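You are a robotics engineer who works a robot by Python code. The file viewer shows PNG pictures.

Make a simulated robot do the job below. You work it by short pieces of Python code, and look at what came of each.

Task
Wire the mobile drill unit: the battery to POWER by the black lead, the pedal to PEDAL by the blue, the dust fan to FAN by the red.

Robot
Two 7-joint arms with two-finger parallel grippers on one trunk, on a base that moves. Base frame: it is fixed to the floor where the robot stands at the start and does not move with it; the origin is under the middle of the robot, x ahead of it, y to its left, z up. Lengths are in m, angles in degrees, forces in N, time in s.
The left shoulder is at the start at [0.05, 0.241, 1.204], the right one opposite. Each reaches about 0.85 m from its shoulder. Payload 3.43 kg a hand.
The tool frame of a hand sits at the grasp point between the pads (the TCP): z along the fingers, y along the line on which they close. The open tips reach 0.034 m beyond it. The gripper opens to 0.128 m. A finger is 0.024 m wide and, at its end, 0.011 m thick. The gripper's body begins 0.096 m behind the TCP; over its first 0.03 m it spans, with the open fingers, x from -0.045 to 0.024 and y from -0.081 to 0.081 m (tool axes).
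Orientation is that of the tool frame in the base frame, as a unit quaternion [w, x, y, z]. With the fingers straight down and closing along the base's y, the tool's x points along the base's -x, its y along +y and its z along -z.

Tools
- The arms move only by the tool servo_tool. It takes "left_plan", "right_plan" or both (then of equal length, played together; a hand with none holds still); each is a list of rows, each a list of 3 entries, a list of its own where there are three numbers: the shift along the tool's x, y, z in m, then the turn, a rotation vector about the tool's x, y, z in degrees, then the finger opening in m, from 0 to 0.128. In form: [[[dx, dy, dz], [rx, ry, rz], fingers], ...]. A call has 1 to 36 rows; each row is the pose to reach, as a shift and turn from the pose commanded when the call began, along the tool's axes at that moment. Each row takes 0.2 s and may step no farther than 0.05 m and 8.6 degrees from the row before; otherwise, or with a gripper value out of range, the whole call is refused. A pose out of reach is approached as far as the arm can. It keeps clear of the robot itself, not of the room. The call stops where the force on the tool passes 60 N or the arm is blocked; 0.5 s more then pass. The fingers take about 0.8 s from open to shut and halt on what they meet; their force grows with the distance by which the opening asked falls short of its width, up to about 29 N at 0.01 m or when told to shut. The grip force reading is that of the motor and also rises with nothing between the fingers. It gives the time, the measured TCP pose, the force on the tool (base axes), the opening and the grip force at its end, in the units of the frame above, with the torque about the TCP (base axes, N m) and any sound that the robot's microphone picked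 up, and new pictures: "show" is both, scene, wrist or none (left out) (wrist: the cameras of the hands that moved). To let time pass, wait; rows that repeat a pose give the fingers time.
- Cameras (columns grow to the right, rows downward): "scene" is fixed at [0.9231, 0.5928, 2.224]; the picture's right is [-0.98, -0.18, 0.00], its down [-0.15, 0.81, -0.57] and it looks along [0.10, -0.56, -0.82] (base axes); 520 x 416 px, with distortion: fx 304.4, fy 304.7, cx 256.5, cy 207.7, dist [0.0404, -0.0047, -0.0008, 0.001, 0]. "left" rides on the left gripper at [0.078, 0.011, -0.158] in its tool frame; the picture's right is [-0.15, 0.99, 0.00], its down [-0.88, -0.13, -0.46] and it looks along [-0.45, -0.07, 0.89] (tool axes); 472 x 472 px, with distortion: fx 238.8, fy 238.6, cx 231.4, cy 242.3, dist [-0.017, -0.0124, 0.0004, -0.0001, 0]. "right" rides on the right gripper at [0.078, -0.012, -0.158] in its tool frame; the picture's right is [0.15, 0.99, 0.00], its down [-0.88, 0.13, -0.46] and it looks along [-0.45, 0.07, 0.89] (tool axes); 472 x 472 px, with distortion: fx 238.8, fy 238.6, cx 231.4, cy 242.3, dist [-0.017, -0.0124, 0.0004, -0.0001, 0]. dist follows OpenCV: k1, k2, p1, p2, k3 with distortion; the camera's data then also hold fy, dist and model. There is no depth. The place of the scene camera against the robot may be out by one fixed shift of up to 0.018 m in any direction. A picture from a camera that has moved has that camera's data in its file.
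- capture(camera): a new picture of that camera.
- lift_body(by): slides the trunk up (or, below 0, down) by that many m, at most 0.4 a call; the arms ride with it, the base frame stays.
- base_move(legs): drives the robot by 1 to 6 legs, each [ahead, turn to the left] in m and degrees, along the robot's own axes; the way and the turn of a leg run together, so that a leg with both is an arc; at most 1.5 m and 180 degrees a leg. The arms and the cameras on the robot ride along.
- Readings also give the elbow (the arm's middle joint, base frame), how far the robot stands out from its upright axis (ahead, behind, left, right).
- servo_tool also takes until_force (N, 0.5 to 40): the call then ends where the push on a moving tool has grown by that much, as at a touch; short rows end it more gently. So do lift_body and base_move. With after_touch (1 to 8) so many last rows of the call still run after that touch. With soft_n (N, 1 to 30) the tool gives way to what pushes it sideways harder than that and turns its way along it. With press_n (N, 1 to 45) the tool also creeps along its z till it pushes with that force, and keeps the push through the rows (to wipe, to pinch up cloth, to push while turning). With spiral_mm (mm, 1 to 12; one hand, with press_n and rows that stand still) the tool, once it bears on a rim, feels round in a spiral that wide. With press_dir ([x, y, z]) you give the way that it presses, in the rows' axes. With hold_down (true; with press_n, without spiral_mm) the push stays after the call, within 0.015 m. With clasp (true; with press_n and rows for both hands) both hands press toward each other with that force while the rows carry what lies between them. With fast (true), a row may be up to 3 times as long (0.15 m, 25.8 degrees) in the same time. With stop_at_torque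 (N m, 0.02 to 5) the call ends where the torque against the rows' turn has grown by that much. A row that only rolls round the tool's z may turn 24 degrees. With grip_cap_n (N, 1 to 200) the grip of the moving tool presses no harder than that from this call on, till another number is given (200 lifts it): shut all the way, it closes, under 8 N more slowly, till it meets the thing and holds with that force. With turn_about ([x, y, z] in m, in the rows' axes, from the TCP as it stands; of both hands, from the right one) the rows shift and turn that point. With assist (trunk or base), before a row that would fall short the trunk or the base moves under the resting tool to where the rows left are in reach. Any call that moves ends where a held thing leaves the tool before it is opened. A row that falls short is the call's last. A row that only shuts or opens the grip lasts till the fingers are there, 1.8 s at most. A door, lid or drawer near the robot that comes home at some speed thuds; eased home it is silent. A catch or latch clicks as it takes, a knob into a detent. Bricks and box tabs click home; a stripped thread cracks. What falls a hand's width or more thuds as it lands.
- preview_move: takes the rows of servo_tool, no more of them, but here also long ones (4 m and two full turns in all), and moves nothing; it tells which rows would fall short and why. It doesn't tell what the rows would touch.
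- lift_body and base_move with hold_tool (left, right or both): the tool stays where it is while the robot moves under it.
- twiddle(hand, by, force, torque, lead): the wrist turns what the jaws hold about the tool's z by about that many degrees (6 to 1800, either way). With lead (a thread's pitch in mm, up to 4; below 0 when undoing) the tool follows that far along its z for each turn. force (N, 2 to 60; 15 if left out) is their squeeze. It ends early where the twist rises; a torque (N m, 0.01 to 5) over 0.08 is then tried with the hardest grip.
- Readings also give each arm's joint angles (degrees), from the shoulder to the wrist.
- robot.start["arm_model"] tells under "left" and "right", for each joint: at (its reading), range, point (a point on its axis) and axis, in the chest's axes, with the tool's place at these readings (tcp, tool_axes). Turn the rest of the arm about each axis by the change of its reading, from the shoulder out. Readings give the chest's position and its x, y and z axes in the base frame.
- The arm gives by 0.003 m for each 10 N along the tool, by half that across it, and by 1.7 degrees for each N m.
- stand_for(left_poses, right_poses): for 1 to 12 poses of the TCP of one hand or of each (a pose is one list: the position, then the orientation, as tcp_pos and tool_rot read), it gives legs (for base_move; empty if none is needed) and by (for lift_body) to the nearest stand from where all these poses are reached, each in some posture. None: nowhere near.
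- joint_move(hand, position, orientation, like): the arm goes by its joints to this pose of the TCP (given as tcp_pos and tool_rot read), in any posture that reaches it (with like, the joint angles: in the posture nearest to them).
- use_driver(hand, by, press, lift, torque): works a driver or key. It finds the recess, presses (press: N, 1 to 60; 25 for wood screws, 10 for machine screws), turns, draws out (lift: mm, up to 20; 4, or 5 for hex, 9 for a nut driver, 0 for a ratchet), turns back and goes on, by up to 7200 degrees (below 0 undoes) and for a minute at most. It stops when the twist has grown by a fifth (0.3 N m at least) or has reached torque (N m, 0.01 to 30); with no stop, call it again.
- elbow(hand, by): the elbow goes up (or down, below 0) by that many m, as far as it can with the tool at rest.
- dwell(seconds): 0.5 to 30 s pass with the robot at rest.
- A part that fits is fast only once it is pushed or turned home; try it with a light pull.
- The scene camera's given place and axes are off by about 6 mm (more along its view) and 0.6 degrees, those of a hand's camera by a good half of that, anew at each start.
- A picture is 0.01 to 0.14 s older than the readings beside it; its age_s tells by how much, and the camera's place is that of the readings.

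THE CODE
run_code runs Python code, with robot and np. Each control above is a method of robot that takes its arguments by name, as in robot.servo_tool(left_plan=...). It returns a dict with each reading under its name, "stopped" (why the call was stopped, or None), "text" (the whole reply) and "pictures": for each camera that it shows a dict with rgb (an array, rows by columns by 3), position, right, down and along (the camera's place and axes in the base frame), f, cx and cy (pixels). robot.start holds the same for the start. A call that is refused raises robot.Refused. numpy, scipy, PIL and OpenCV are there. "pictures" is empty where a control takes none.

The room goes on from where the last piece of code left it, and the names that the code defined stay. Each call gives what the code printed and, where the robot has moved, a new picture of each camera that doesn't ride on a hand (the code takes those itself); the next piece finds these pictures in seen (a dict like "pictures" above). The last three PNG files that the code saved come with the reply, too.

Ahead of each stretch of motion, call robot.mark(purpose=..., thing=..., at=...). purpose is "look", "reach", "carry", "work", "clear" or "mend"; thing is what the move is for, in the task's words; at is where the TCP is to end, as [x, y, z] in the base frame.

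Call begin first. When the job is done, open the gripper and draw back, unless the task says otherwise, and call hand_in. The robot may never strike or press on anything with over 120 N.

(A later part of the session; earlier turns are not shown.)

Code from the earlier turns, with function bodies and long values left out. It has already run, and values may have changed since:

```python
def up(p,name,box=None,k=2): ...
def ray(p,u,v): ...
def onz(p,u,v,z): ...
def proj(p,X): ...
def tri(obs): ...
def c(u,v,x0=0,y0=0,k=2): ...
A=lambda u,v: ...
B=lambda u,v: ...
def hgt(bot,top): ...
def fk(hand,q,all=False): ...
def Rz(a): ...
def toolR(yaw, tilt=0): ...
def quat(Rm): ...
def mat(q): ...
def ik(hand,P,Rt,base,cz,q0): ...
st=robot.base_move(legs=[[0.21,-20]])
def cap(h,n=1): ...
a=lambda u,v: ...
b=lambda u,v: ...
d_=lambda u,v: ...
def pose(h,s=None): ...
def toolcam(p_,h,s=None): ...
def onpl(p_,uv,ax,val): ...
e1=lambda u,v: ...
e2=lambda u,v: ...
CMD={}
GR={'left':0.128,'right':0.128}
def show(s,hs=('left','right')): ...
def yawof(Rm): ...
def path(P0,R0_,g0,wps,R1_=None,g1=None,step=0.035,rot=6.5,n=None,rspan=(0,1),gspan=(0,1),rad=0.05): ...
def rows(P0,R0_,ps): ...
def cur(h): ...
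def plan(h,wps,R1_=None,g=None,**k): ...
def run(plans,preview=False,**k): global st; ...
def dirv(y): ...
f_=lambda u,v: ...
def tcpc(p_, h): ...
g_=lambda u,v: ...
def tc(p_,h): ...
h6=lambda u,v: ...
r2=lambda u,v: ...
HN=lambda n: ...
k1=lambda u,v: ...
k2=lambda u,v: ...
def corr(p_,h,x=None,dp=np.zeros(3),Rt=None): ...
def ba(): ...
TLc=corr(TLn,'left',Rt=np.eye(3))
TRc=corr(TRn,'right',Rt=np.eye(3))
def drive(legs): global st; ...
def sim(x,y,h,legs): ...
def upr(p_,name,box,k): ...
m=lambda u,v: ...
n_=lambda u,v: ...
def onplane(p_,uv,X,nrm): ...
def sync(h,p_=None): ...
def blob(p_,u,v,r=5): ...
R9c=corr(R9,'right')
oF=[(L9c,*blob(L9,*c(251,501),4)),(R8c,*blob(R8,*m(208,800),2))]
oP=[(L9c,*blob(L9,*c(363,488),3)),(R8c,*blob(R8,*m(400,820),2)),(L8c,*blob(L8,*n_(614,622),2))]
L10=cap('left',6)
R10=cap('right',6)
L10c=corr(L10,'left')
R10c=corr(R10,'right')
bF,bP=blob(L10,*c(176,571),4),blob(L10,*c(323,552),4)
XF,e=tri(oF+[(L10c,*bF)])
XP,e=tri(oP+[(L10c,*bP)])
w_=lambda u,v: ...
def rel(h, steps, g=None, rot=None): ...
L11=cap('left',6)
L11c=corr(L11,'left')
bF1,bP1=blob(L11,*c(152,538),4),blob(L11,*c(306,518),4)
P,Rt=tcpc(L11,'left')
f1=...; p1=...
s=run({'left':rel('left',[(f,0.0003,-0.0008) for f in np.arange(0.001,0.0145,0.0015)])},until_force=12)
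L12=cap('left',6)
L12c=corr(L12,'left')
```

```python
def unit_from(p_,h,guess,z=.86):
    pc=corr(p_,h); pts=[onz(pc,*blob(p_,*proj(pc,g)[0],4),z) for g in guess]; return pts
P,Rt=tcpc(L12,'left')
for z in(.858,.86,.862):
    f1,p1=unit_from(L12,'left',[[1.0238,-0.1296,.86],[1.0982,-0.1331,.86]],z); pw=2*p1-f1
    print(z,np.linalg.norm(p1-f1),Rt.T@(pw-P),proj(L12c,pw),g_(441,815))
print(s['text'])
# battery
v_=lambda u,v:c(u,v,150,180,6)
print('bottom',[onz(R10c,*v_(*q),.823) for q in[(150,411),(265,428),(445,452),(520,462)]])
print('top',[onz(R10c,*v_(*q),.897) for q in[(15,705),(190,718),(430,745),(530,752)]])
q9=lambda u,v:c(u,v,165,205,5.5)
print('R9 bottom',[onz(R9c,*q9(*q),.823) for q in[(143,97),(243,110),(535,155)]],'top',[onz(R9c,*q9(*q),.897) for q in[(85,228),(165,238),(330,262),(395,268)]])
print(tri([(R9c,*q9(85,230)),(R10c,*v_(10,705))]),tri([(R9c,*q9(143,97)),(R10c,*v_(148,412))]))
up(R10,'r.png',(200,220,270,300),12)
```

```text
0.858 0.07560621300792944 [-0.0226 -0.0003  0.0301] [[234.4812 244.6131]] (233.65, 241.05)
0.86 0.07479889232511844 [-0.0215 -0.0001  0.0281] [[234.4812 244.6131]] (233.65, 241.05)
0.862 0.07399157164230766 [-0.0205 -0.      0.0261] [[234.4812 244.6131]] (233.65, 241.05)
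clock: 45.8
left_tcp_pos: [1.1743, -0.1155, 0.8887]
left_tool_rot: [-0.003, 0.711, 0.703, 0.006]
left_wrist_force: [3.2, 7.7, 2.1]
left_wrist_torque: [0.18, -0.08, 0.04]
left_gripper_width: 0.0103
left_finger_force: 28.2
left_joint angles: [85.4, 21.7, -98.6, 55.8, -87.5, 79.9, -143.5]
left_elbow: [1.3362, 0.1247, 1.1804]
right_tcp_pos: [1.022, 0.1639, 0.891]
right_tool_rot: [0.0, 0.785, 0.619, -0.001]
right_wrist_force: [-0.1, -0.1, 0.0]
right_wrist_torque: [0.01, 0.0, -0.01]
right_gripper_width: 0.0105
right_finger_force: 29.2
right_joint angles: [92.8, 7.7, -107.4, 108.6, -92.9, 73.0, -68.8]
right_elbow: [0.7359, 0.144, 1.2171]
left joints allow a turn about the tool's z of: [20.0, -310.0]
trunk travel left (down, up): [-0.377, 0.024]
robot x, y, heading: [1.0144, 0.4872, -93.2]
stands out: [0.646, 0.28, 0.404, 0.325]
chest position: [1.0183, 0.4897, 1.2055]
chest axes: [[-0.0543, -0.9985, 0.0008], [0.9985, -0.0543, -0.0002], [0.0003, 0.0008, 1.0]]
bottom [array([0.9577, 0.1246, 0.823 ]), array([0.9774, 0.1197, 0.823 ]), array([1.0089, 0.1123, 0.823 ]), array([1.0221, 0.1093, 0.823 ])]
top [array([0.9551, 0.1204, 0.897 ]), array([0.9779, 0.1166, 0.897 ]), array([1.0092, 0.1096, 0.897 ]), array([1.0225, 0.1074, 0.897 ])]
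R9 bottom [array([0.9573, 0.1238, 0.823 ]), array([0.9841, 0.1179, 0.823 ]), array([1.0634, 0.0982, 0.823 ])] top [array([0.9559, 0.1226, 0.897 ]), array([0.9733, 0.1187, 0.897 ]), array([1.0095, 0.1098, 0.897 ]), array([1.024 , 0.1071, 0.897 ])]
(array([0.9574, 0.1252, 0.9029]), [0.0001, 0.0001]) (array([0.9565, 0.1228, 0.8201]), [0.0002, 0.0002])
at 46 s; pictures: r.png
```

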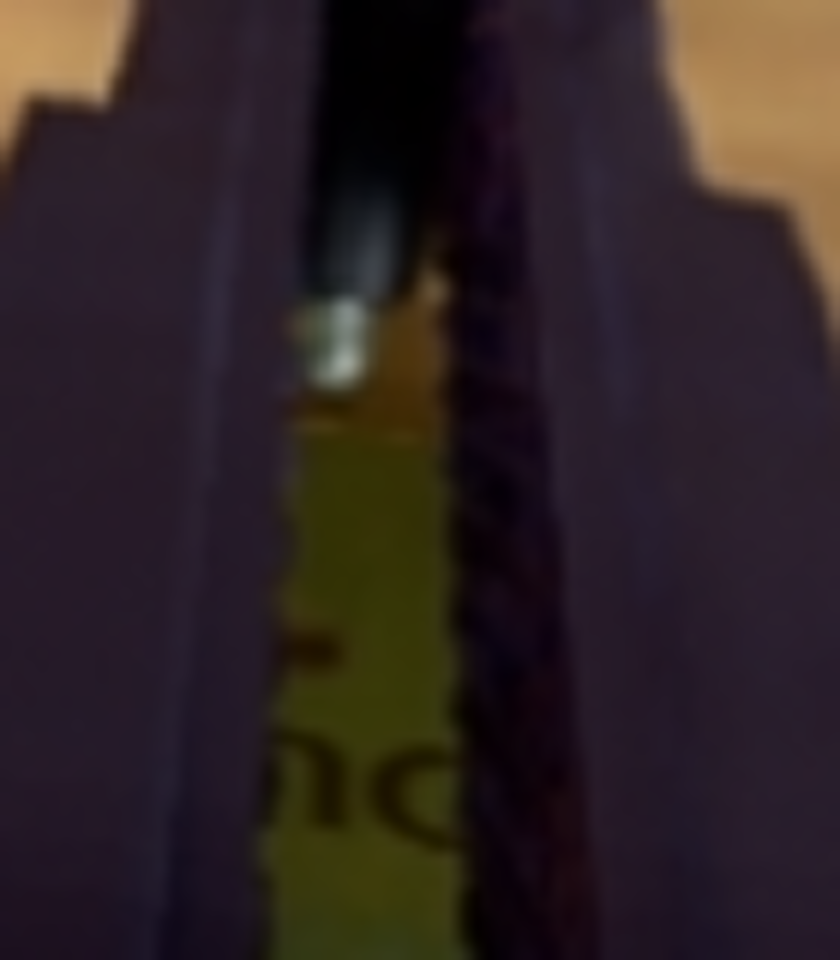

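```python
x_=lambda u,v:c(u,v,200,220,12)
P,Rt=tcpc(R10,'right')
for yy in(.111,.112,.113):
    X=onplane(R10c,x_(303,651),[1.009,yy,0],dirv(-103.5));print(X,Rt.T@(X-P))
print('held',[onpl(TRc,q,2,.030) for q in[x_(333,385),g_(372,910),g_(388,825),g_(438,560)]])
```

```text
[1.0109 0.1105 0.8562] [-0.0531  0.0017  0.0344]
[1.011  0.1115 0.8577] [-0.0521  0.0016  0.033 ]
[1.0111 0.1125 0.8591] [-0.0512  0.0015  0.0316]
held [array([-0.0264,  0.0003,  0.03  ]), array([-0.0254, -0.0003,  0.03  ]), array([-0.0168, -0.0001,  0.03  ]), array([0.0079, 0.0004, 0.03  ])]
at 46 s; pictures: none, as the robot has not moved
```

```python
robot.mark(purpose='work',thing='black plug into the battery',at=[1.015,0.128,0.889])
sync('right',R10)
s=run({'right':rel('right',[(0.006,0.0008,0.001),(0.012,0.0015,0.0018),(0.017,0.0015,0.0018)]+[(f,0.0015,0.0018) for f in np.arange(0.021,0.0375,0.002)])},until_force=4)
R11=cap('right',6);up(R11,'r.png',(150,180,320,310),6);up(R11,'a.png',(200,200,270,290),12)
print(tcpc(R11,'right')[0])
```

```text
stopped: stopped in row 9 (right hand): the force on the tool changed by as much as was asked; the commanded pose now lies on the row's line, as far along as the tool got t 48.3
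right [1.0173, 0.1382, 0.8883] yaw -103.2 [0.001, 0.784, 0.621, 0.001] F [0.1, 0.8, 2.0] T [-0.08, 0.01, 0.02] w 0.0105 g 29.0 q [92.4, 8.8, -107.2, 104.4, -92.0, 72.9, -74.4]
["right joints allow a turn about the tool's z of: [260.0, -90.0]", 'robot x, y, heading: [1.0143, 0.4871, -93.2]', "stopped in row 9 (right hand): the force on the tool changed by as much as was asked; the commanded pose now lies on the row's line, as far along as the tool got"]
[1.0163 0.1372 0.8887]
at 48 s; pictures: scene, r.png, a.png
```

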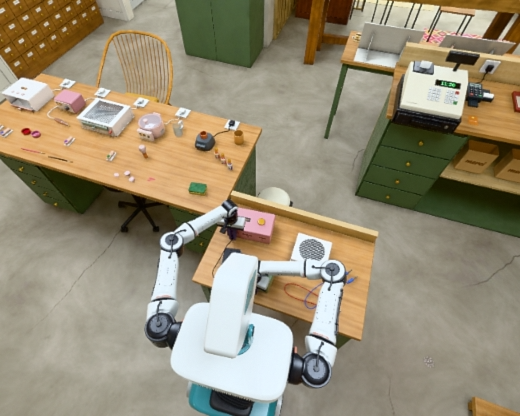

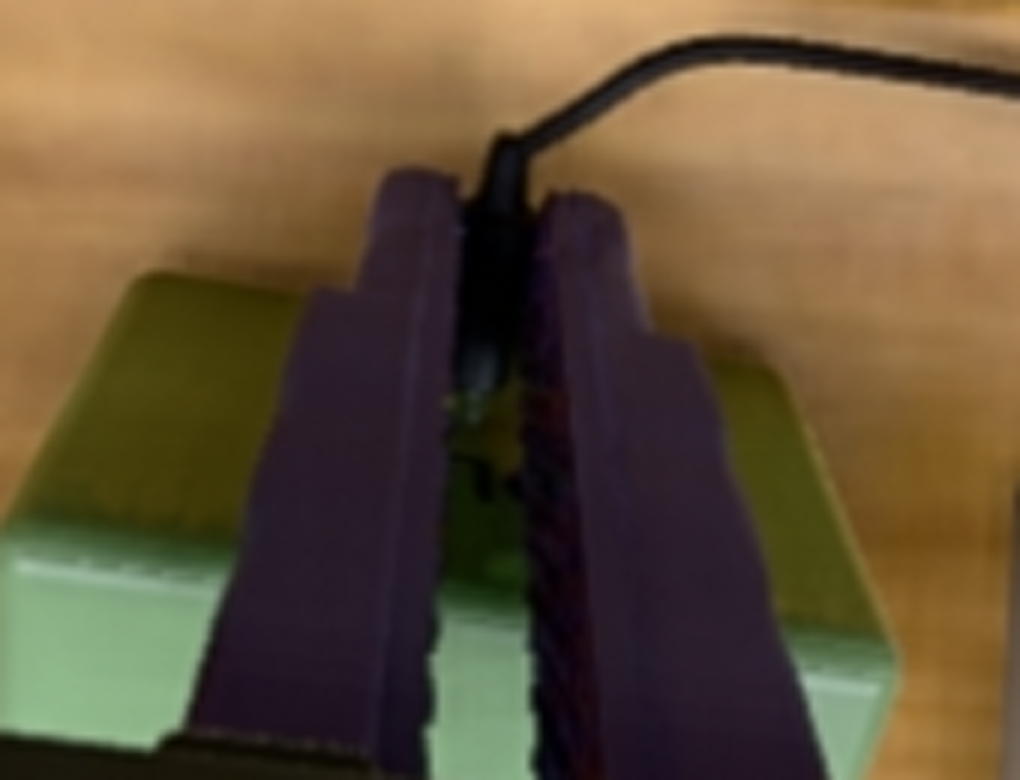

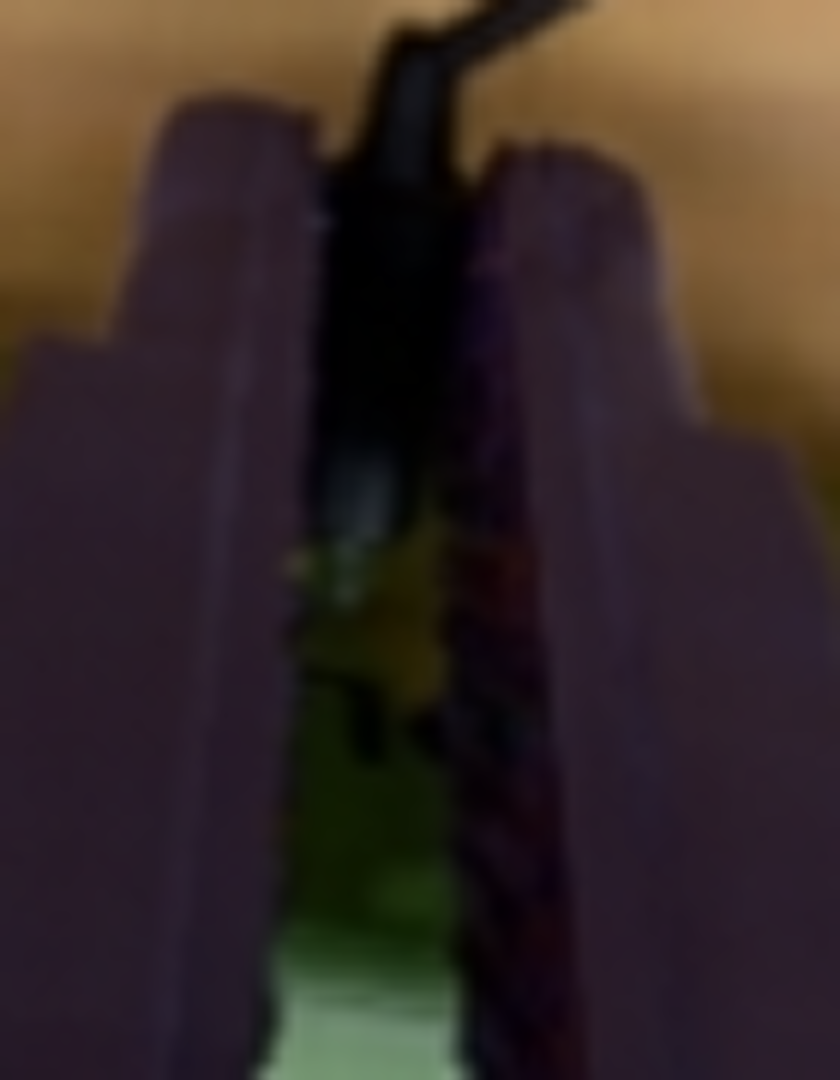

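```python
sync('right',R11)
s=run({'right':rel('right',[(f,0.0,-0.0013) for f in np.arange(0.001,0.0125,0.0014)])},until_force=12)
R12=cap('right',6);up(R12,'r.png',(150,180,320,310),6);up(R12,'a.png',(200,200,270,290),12)
print(tcpc(R12,'right')[0])
```

```text
stopped: None t 50.3
right [1.0152, 0.1309, 0.8891] yaw -103.2 [-0.004, 0.783, 0.621, 0.006] F [1.1, 7.1, -0.3] T [0.31, -0.06, -0.02] w 0.0105 g 28.9 q [92.1, 9.2, -106.9, 102.5, -90.6, 73.1, -77.0]
["right joints allow a turn about the tool's z of: [250.0, -90.0]", 'robot x, y, heading: [1.0143, 0.4872, -93.2]']
[1.0149 0.1294 0.8899]
at 50 s; pictures: scene, r.png, a.png
```

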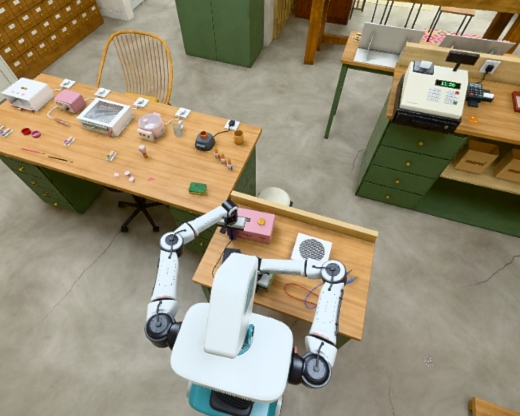

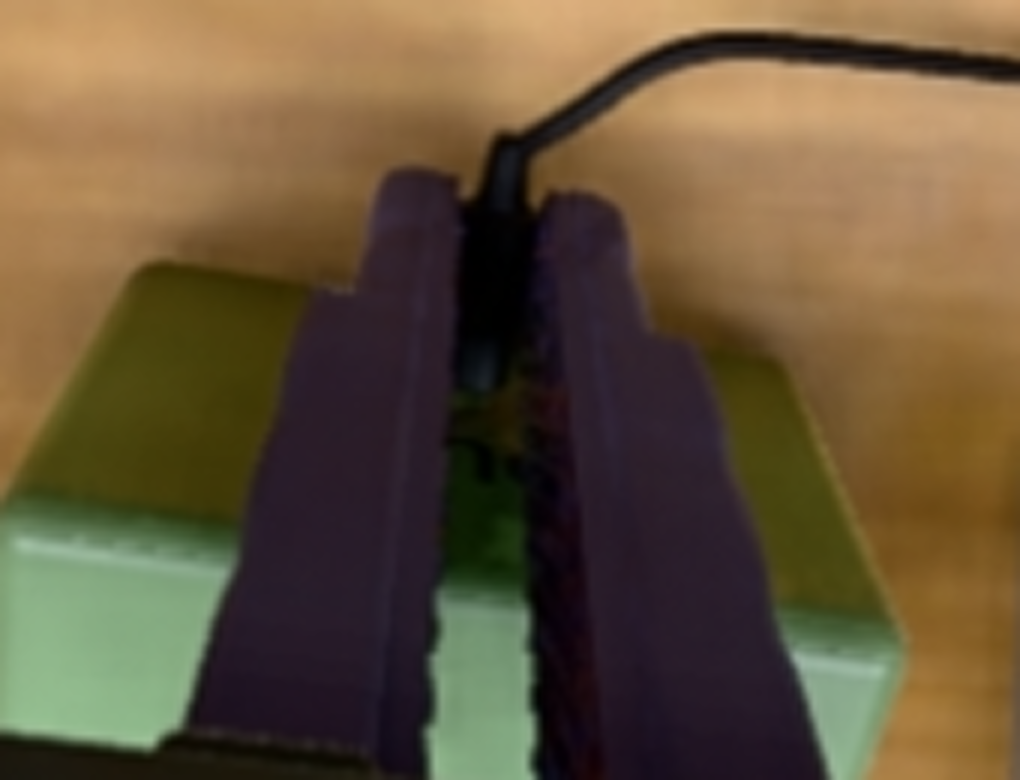

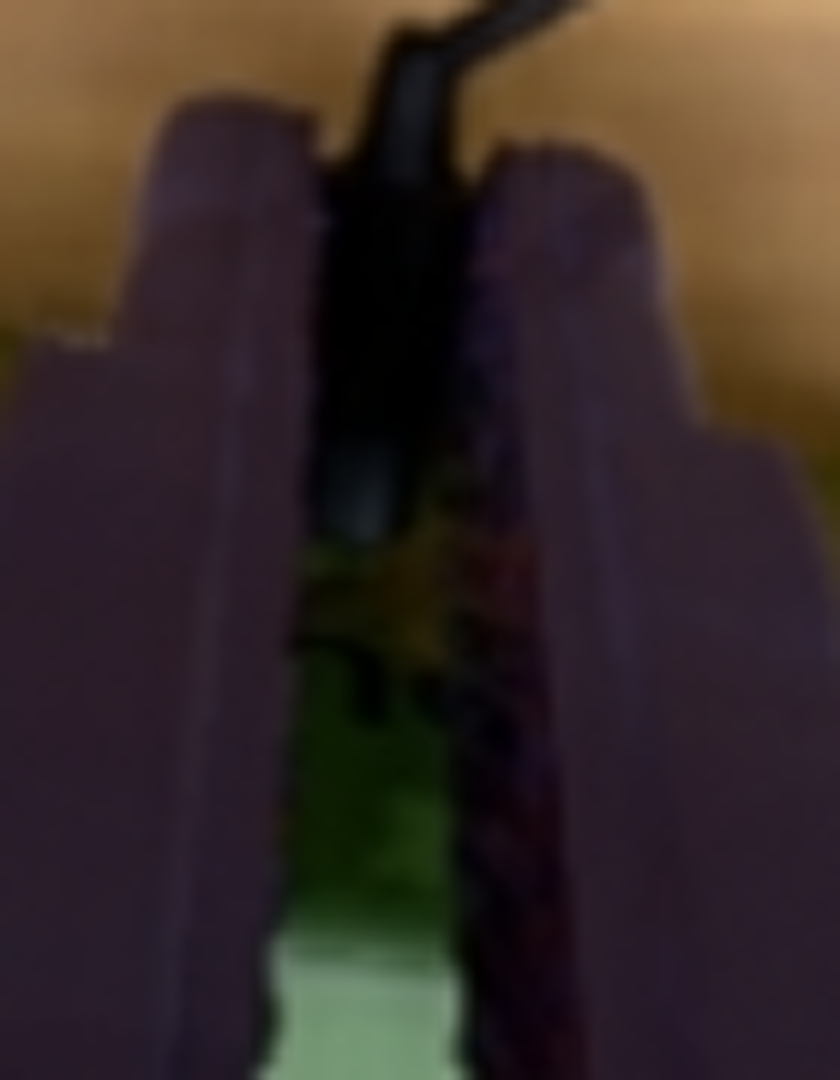

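```python
u=dirv(-103.5);v=dirv(-13.5)
Cb=np.array([0.9955,0.0565,0.90])
sync('left',L12)
for yaw,tilt in[(-13.5,-45),(-13.5,-35),(-25,-45),(-35,-45)]:
    Rt=toolR(yaw,tilt); Ct=Cb+0.034*u+0.012*v
    Pt=Ct-Rt@np.array([-.012,0,.034])
    P0,Rc=cur('left')
    pl=path(P0,Rc,.024,[P0+[0,0,.11],Pt+[0.02,0,.06],Pt+[0,0,.008]],Rt,0.0,rspan=(.2,.9),gspan=(.3,.6))
    print(yaw,tilt,Pt,Rt[:,2],ik('left',Pt,Rt,(1.0144,0.4872,-93.2),1.2055,np.array(st['left_joint angles']))[0].round())
    run({'left':pl},preview=True)
```

```text
-13.5 -45 [1.0144 0.017  0.9325] [-0.6876  0.1651 -0.7071] [ 81.  37. -96.  89. -56.  53. -66.]
24 every row is in reach
-13.5 -35 [1.0086 0.0184 0.9347] [-0.5577  0.1339 -0.8192] [ 84.  33. -96.  91. -68.  57. -53.]
22 every row is in reach
-25 -45 [1.0133 0.0141 0.9325] [-0.6409  0.2988 -0.7071] [ 79.  31. -92.  78. -53.  65. -78.]
21 every row is in reach
-35 -45 [1.012  0.0117 0.9325] [-0.5792  0.4056 -0.7071] [ 78.  25. -90.  68. -53.  76. -88.]
19 every row is in reach
at 50 s; pictures: scene
```

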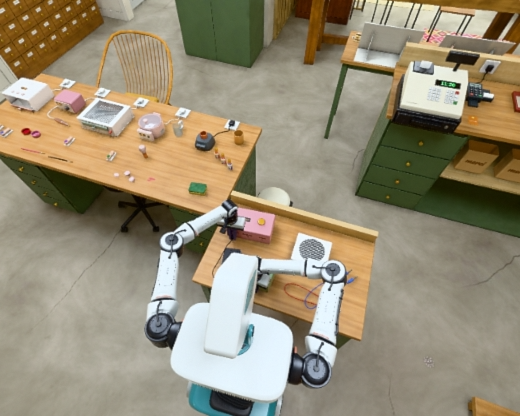

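```python
robot.mark(purpose='clear',thing='black plug at POWER',at=[1.174,-0.113,0.99])
CMD['left']=(CMD['left'][0],toolR(-91.1))
s=run({'left':rel('left',[(-0.002,0.0003,0),(-0.004,0.0005,0)])+rel('left',[(-0.004,0.0005,0)],g=0.024)})
L13=cap('left',6);up(L13,'l.png');up(L13,'a.png',(200,190,270,280),12)
print(tcpc(L13,'left')[0])
```

```text
stopped: None t 51.5
left [1.1769, -0.1115, 0.8868] yaw -90.6 [-0.004, 0.711, 0.703, 0.005] F [0.3, -0.2, 0.3] T [0.0, 0.02, 0.02] w 0.0242 g 0.2 q [85.4, 22.7, -98.6, 57.4, -87.6, 79.7, -142.9]
["left joints allow a turn about the tool's z of: [30.0, -310.0]", 'robot x, y, heading: [1.0144, 0.4872, -93.2]']
[ 1.1752 -0.1136  0.8865]
at 52 s; pictures: scene, l.png, a.png
```

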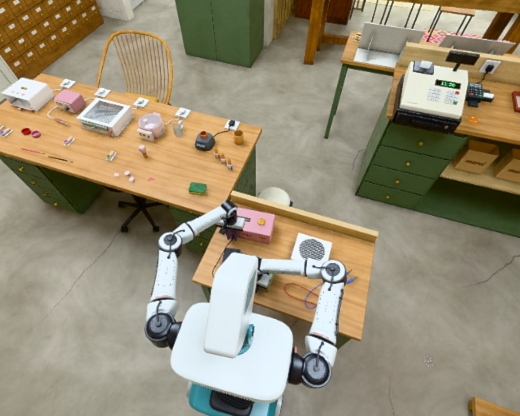

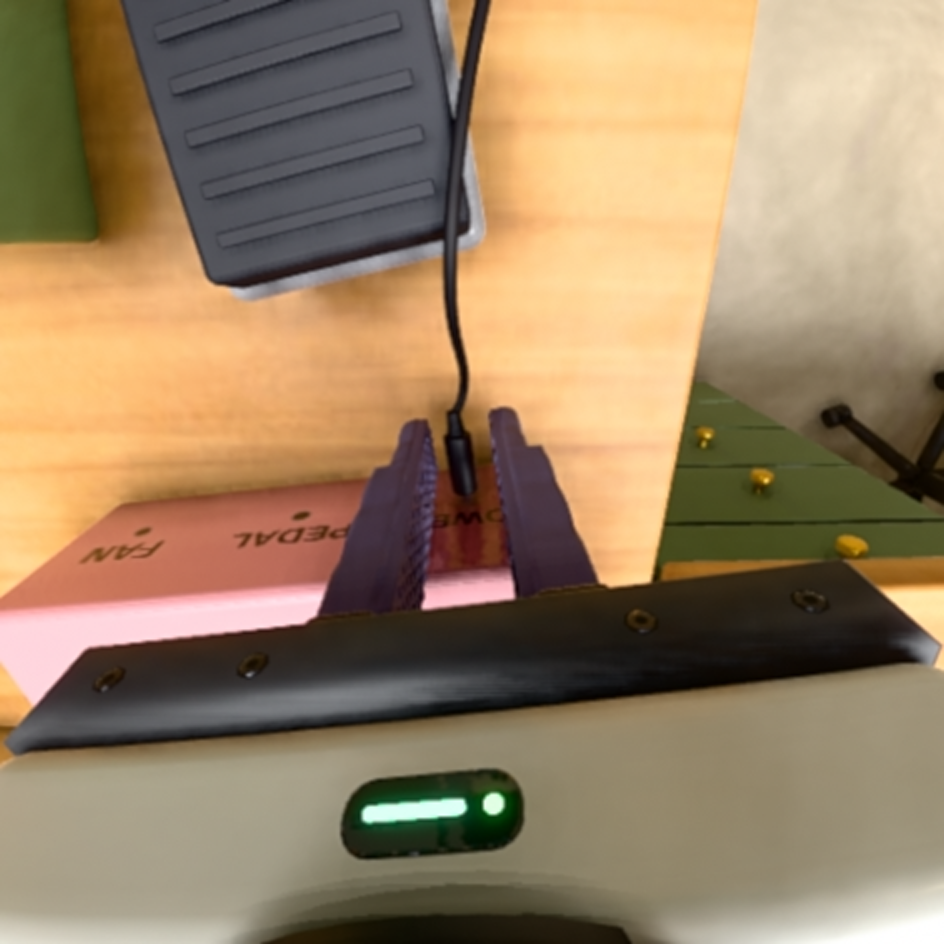

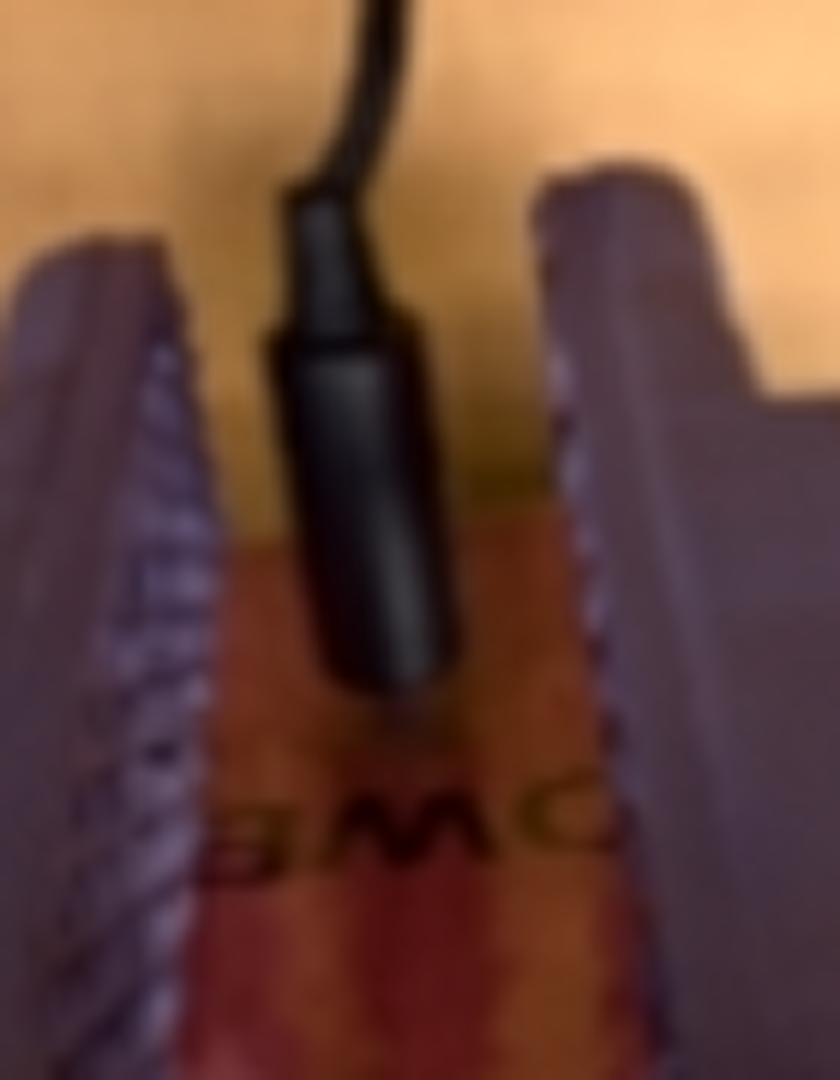

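```python
sync('left',L13)
Rt=toolR(-30,-45); Ct=Cb+0.034*u+0.012*v
Pt=Ct-Rt@np.array([-.012,0,.034])
robot.mark(purpose='reach',thing='battery, to hold it down',at=Pt.tolist())
P0,Rc=cur('left')
pl=path(P0,Rc,.024,[P0+[0,0.003,.105],Pt+[0.02,-0.01,.06],Pt+[0,0,.008]],Rt,0.0,rspan=(.22,.9),gspan=(.3,.6),rot=7,rad=0.04)
s=run({'left':pl})
L14=cap('left',4);up(L14,'l.png');R13=cap('right',4);up(R13,'r.png')
print(tcpc(L14,'left')[0])
```

```text
stopped: None t 55.7
left [1.0103, 0.014, 0.9407] yaw -30.1 [-0.368, 0.24, 0.893, 0.099] F [0.3, 0.7, -0.3] T [-0.02, 0.04, 0.0] w 0.0002 g 22.8 q [75.8, 27.2, -85.2, 72.3, -57.2, 73.4, -80.8]
["left joints allow a turn about the tool's z of: [90.0, -280.0]", 'robot x, y, heading: [1.0143, 0.4872, -93.2]']
[1.0119 0.0119 0.939 ]
at 56 s; pictures: scene, l.png, r.png
```

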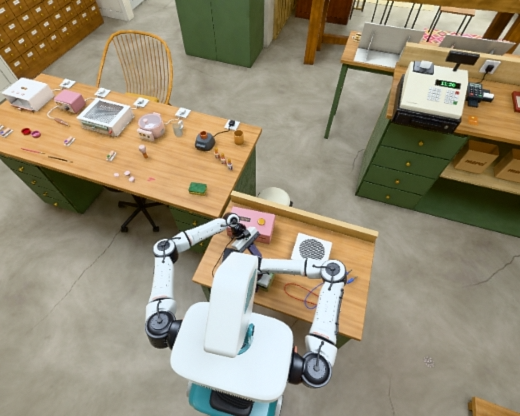

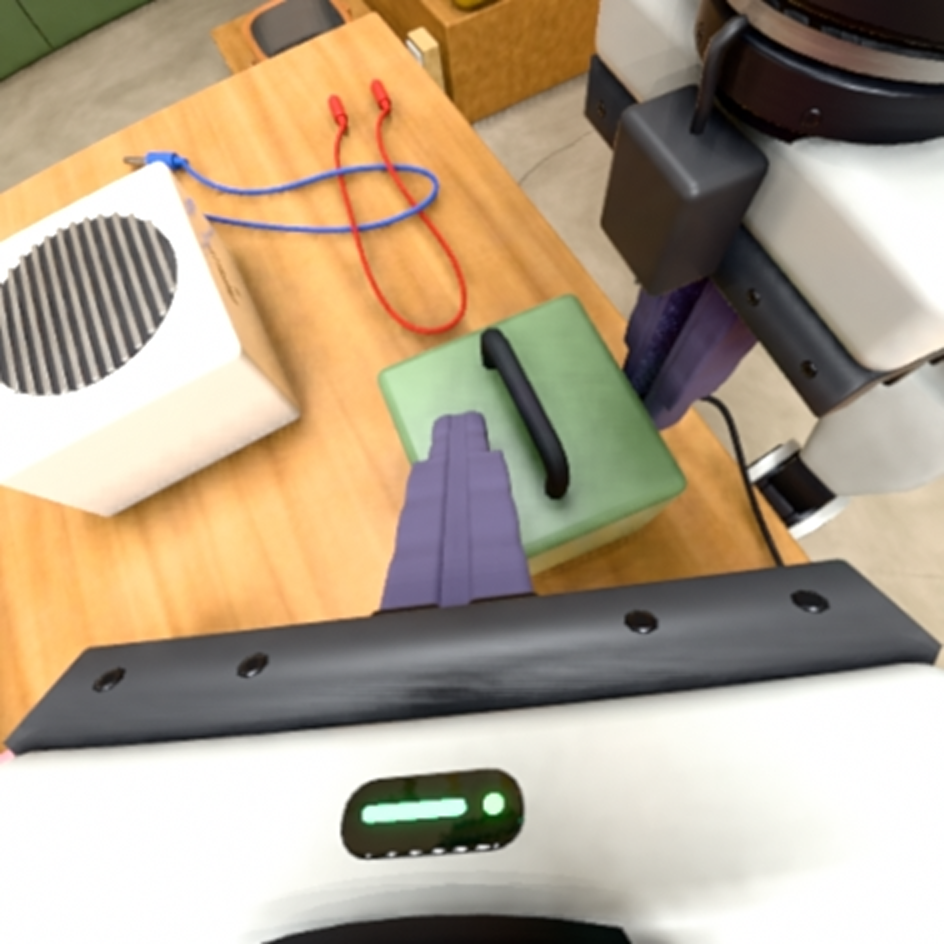

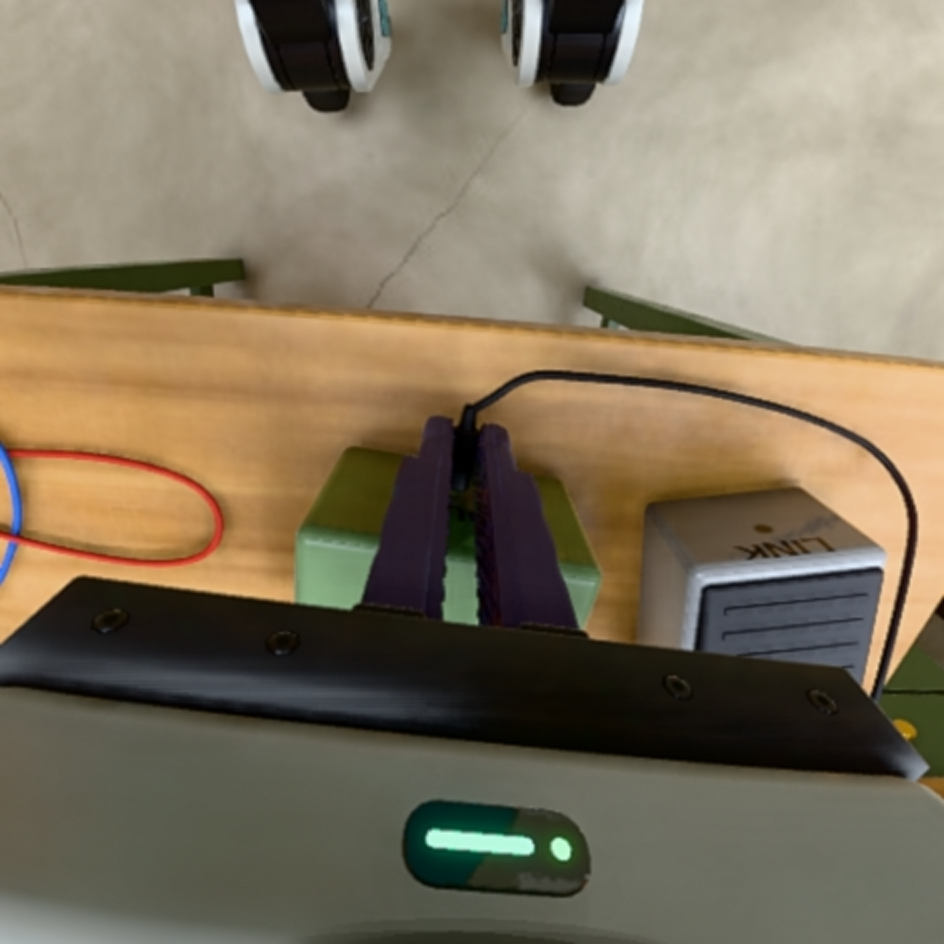

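```python
def hold(h,N=20,n=8):
    sync(h); P0,Rc=cur(h)
    return run({h:[(P0,Rc,GR[h])]*n},press_n=N,press_dir=(Rc.T@[0,0,-1.]).tolist(),hold_down=True)
robot.mark(purpose='work',thing='battery, held down',at=[1.012,0.012,0.932])
s=hold('left')
R13=cap('right',6);print(tcpc(R13,'right')[0],s['right_wrist_force'])
```

```text
stopped: None t 57.4
left [1.0094, 0.013, 0.937] yaw -30.5 [-0.377, 0.24, 0.889, 0.097] F [-0.2, -0.2, 19.1] T [0.2, 0.29, 0.0] w 0.0002 g 22.4 q [74.8, 26.9, -84.7, 71.2, -56.7, 73.2, -82.3]
["left joints allow a turn about the tool's z of: [90.0, -280.0]", 'robot x, y, heading: [1.0143, 0.4872, -93.2]']
[1.0145 0.1271 0.8907] [-0.5, 2.3, -4.2]
at 57 s; pictures: scene
```

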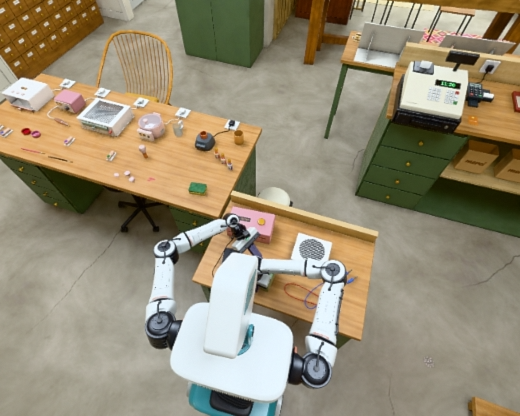

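```python
robot.mark(purpose='work',thing='black plug into the battery',at=[1.0135,0.123,0.89])
sync('right',R13)
s=run({'right':rel('right',[(f,0.0,0.0006) for f in np.arange(0.0015,0.0141,0.0015)])},until_force=18)
print(s['text'].split('\n')[-1],s['left_wrist_force'])
R14=cap('right',6);up(R14,'r.png',(150,180,320,310),6);up(R14,'a.png',(200,200,270,290),12)
print(tcpc(R14,'right')[0])
```

```text
stopped: None t 59.5
right [1.0137, 0.1191, 0.8898] yaw -102.9 [-0.003, 0.782, 0.623, 0.008] F [1.5, 9.9, -1.6] T [0.35, -0.07, -0.04] w 0.0105 g 28.8 q [91.5, 9.5, -107.0, 100.0, -90.4, 72.9, -79.9]
["right joints allow a turn about the tool's z of: [250.0, -90.0]", 'robot x, y, heading: [1.0144, 0.4872, -93.2]', 'heard: snap']
heard: snap [-0.4, -0.3, 19.7]
[1.0131 0.1176 0.8895]
at 59 s; pictures: scene, r.png, a.png
```

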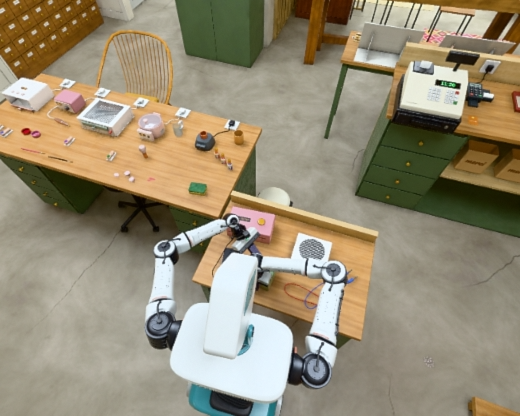

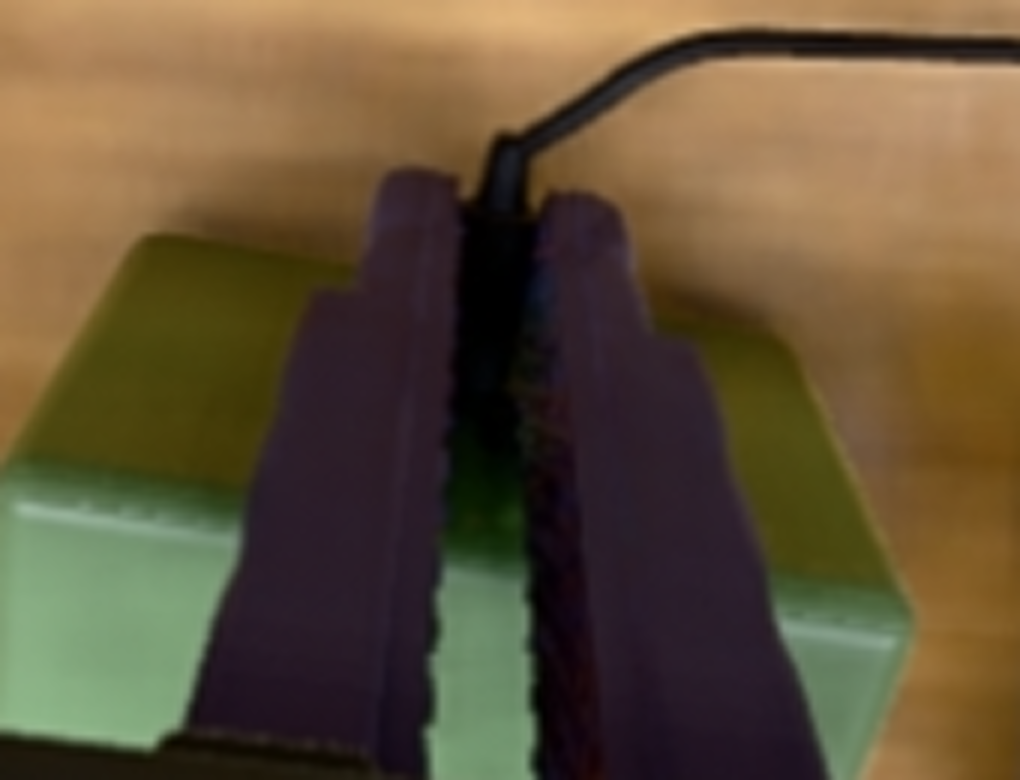

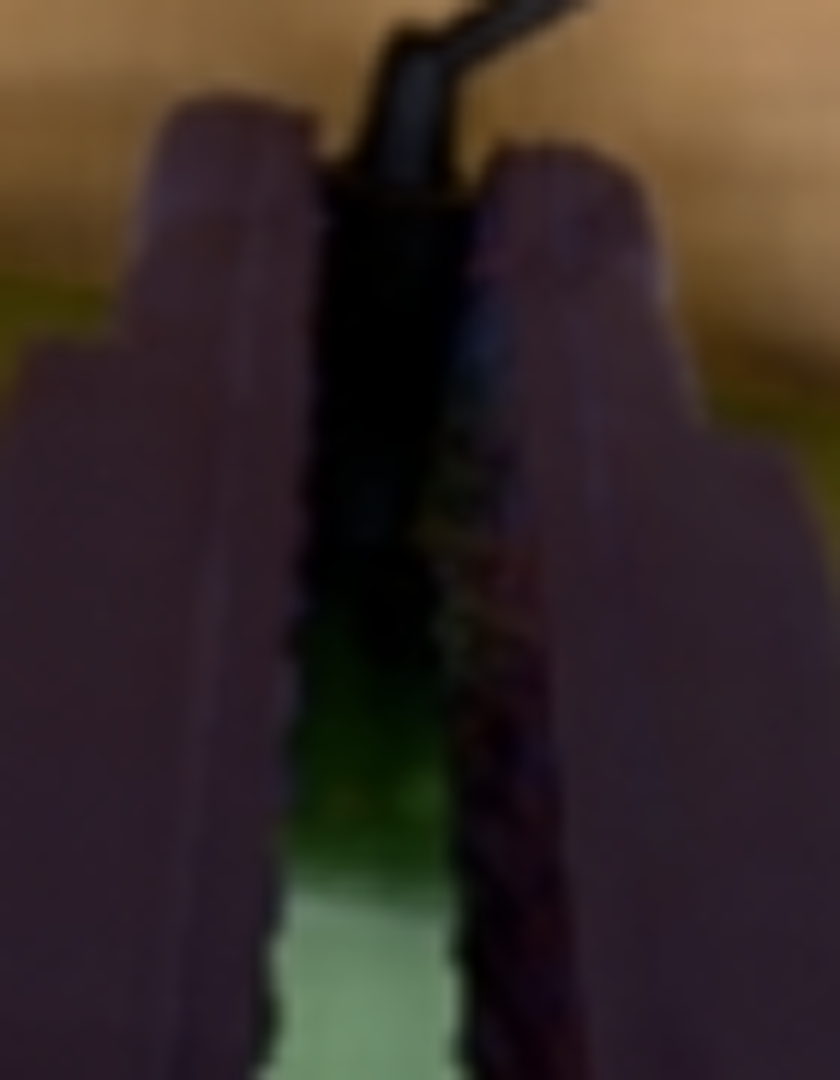

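```python
sync('right',R14);sync('left')
def swap(ct,yaw,tilt,prev=True):
    Rt=toolR(yaw,tilt); Pt=np.array(ct)-Rt@np.array([-.012,0,.034])
    P0,Rc=cur('right')
    pre=rel('right',[(-0.002,0,0),(-0.0035,0,0)])+rel('right',[(-0.0035,0,0)]*3,g=0.024)
    P1=pre[-1][0]
    pr=pre+path(P1,Rc,.024,[P1+[0.001,0.004,.125],Pt+[-0.06,0.04,.085],Pt+[0,0,.008]],Rt,0.0,rspan=(.15,.95),gspan=(.3,.6),rot=7.5,rad=0.04)
    P0,Rc=cur('left')
    Pp=np.array([1.1745,-0.114,0.93])
    pl=[(P0,Rc,0.0)]*3+path(P0,Rc,0.0,[P0+[0.02,-0.01,.06],Pp+[0,0,0.07],Pp],toolR(-92.5),0.024,rspan=(.1,.8),gspan=(.3,.6),rot=7.5,rad=0.04)
    print(len(pl),len(pr),Pt,ik('right',Pt,Rt,(1.0144,0.4872,-93.2),1.2055,np.array(st['right_joint angles'])))
    return {'left':pl,'right':pr}
for ct,yaw,tilt in[([1.125,-0.16,0.91],-212,-50),([1.11,-0.16,0.91],-212,-45)]:
    run(swap(ct,yaw,tilt),preview=True)
```

```text
21 29 [ 1.1095 -0.1503  0.941 ] (array([ 78.1406,   6.3443, -91.8808,  59.3622, -87.9594,  31.9842,
       -13.7813]), np.float64(0.0005595148932307036))
29 every row is in reach
21 28 [ 1.0968 -0.1518  0.9425] (array([ 80.8575,   5.5463, -93.2757,  57.2989, -85.2267,  37.4043,
       -14.4055]), np.float64(0.00043408393072012346))
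28 every row is in reach
at 59 s; pictures: scene
```

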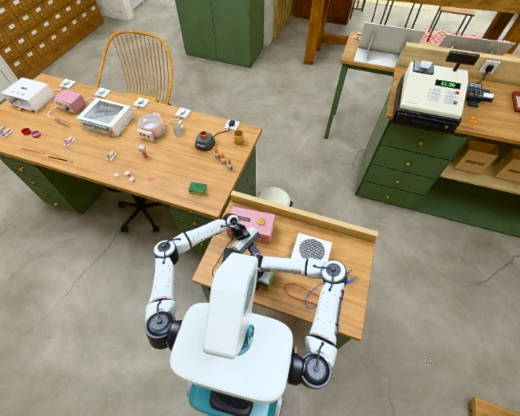

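```python
robot.mark(purpose='clear',thing='black plug at the battery',at=[1.015,0.125,1.01])
s=run({'right':rel('right',[(-0.002,0,0),(-0.0035,0,0)])+rel('right',[(-0.0035,0,0)],g=0.024)})
R15=cap('right',6);up(R15,'a.png',(200,190,270,280),12)
sync('right',R15);sync('left')
def swap(ct,yaw,tilt,zl=0.93):
    Rt=toolR(yaw,tilt); Pt=np.array(ct)-Rt@np.array([-.012,0,.034])
    P1,Rc=cur('right')
    pr=path(P1,Rc,.024,[P1+[0.001,0.004,.125],Pt+[-0.06,0.04,.085],Pt+[0,0,.008]],Rt,0.0,rspan=(.15,.95),gspan=(.3,.6),rot=7.5,rad=0.04)
    pr=[(P1,Rc,0.024)]*2+pr
    P0,Rc=cur('left')
    Pp=np.array([1.1745,-0.114,zl])
    pl=path(P0,Rc,0.0,[P0+[0.02,-0.01,.06],[Pp[0],Pp[1],1.0],Pp],toolR(-92.5),0.024,rspan=(.1,.75),gspan=(.3,.6),rot=7.5,rad=0.04)
    return {'left':pl,'right':pr}
run(swap([1.12,-0.161,0.91],-212,-50,0.884),preview=True)
```

```text
stopped: None t 61.0
right [1.0124, 0.1162, 0.8896] yaw -103.6 [0.001, 0.786, 0.619, 0.0] F [-0.7, 0.6, 0.2] T [0.01, 0.01, -0.03] w 0.0246 g 0.0 q [91.8, 9.3, -107.2, 100.4, -91.2, 73.1, -78.5]
["right joints allow a turn about the tool's z of: [250.0, -90.0]", 'robot x, y, heading: [1.0143, 0.4872, -93.2]']
26 every row is in reach
at 61 s; pictures: scene, a.png
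```

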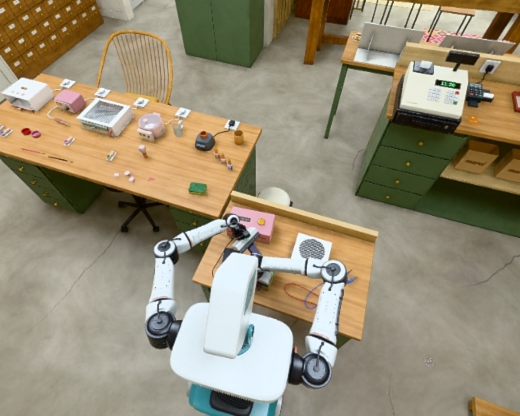

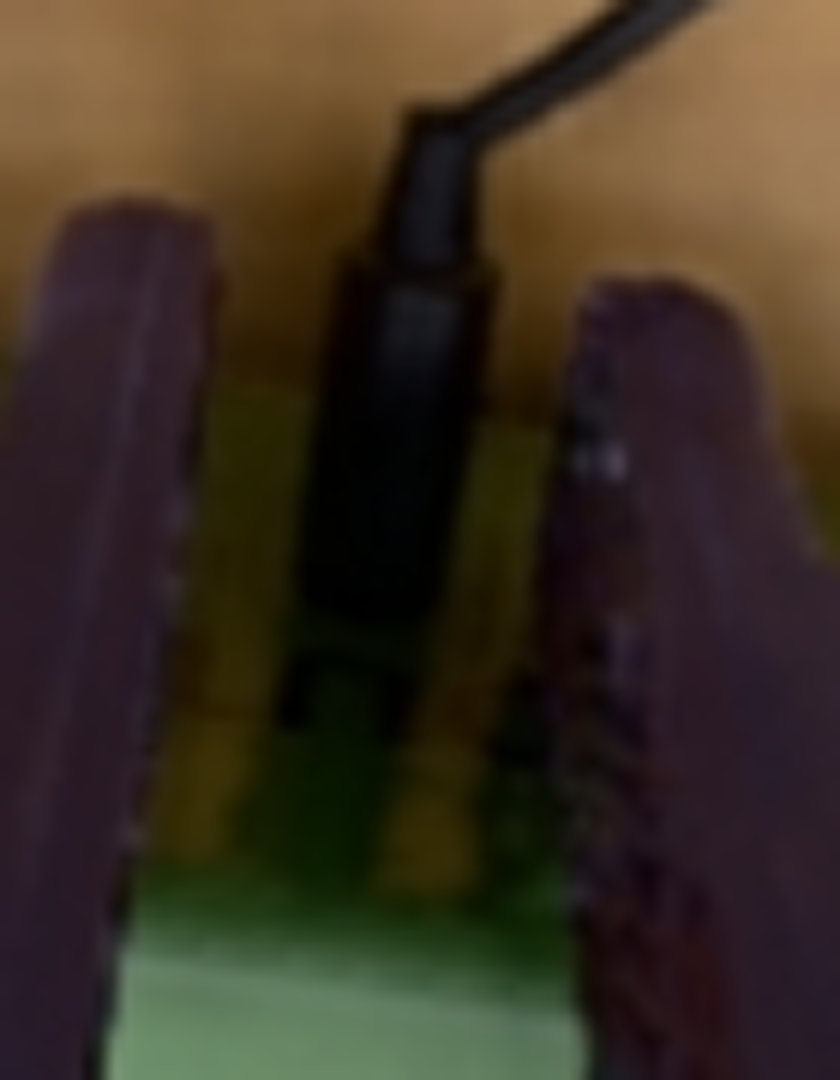

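```python
robot.mark(purpose='reach',thing='drill unit and black plug at POWER',at=[1.1745,-0.114,0.885])
s=run(swap([1.12,-0.161,0.91],-212,-50,0.93))
L15=cap('left',6);R16=cap('right',6);up(L15,'l.png');up(R16,'r.png');up(L15,'a.png',(190,160,280,270),9)
print(tcpc(L15,'left')[0],tcpc(R16,'right')[0])
```

```text
stopped: None t 66.9
left [1.1778, -0.1131, 0.9236] yaw -92.4 [0.01, 0.722, 0.692, 0.007] F [-0.3, 0.1, -0.4] T [0.01, 0.02, 0.0] w 0.0246 g 0.0 q [87.7, 24.0, -95.3, 60.8, -90.1, 84.1, -142.2]
right [1.1064, -0.1511, 0.9477] yaw 148.5 [0.118, 0.872, -0.248, 0.405] F [0.6, 0.2, -0.4] T [-0.03, -0.01, 0.02] w 0.0 g 22.7 q [80.9, 7.0, -95.6, 59.3, -82.4, 30.6, -15.9]
["left joints allow a turn about the tool's z of: [30.0, -310.0]", "right joints allow a turn about the tool's z of: [250.0, -150.0]", 'robot x, y, heading: [1.0143, 0.4872, -93.2]']
[ 1.1759 -0.1139  0.9235] [ 1.1045 -0.1528  0.9467]
at 67 s; pictures: scene, l.png, r.png, a.png
```

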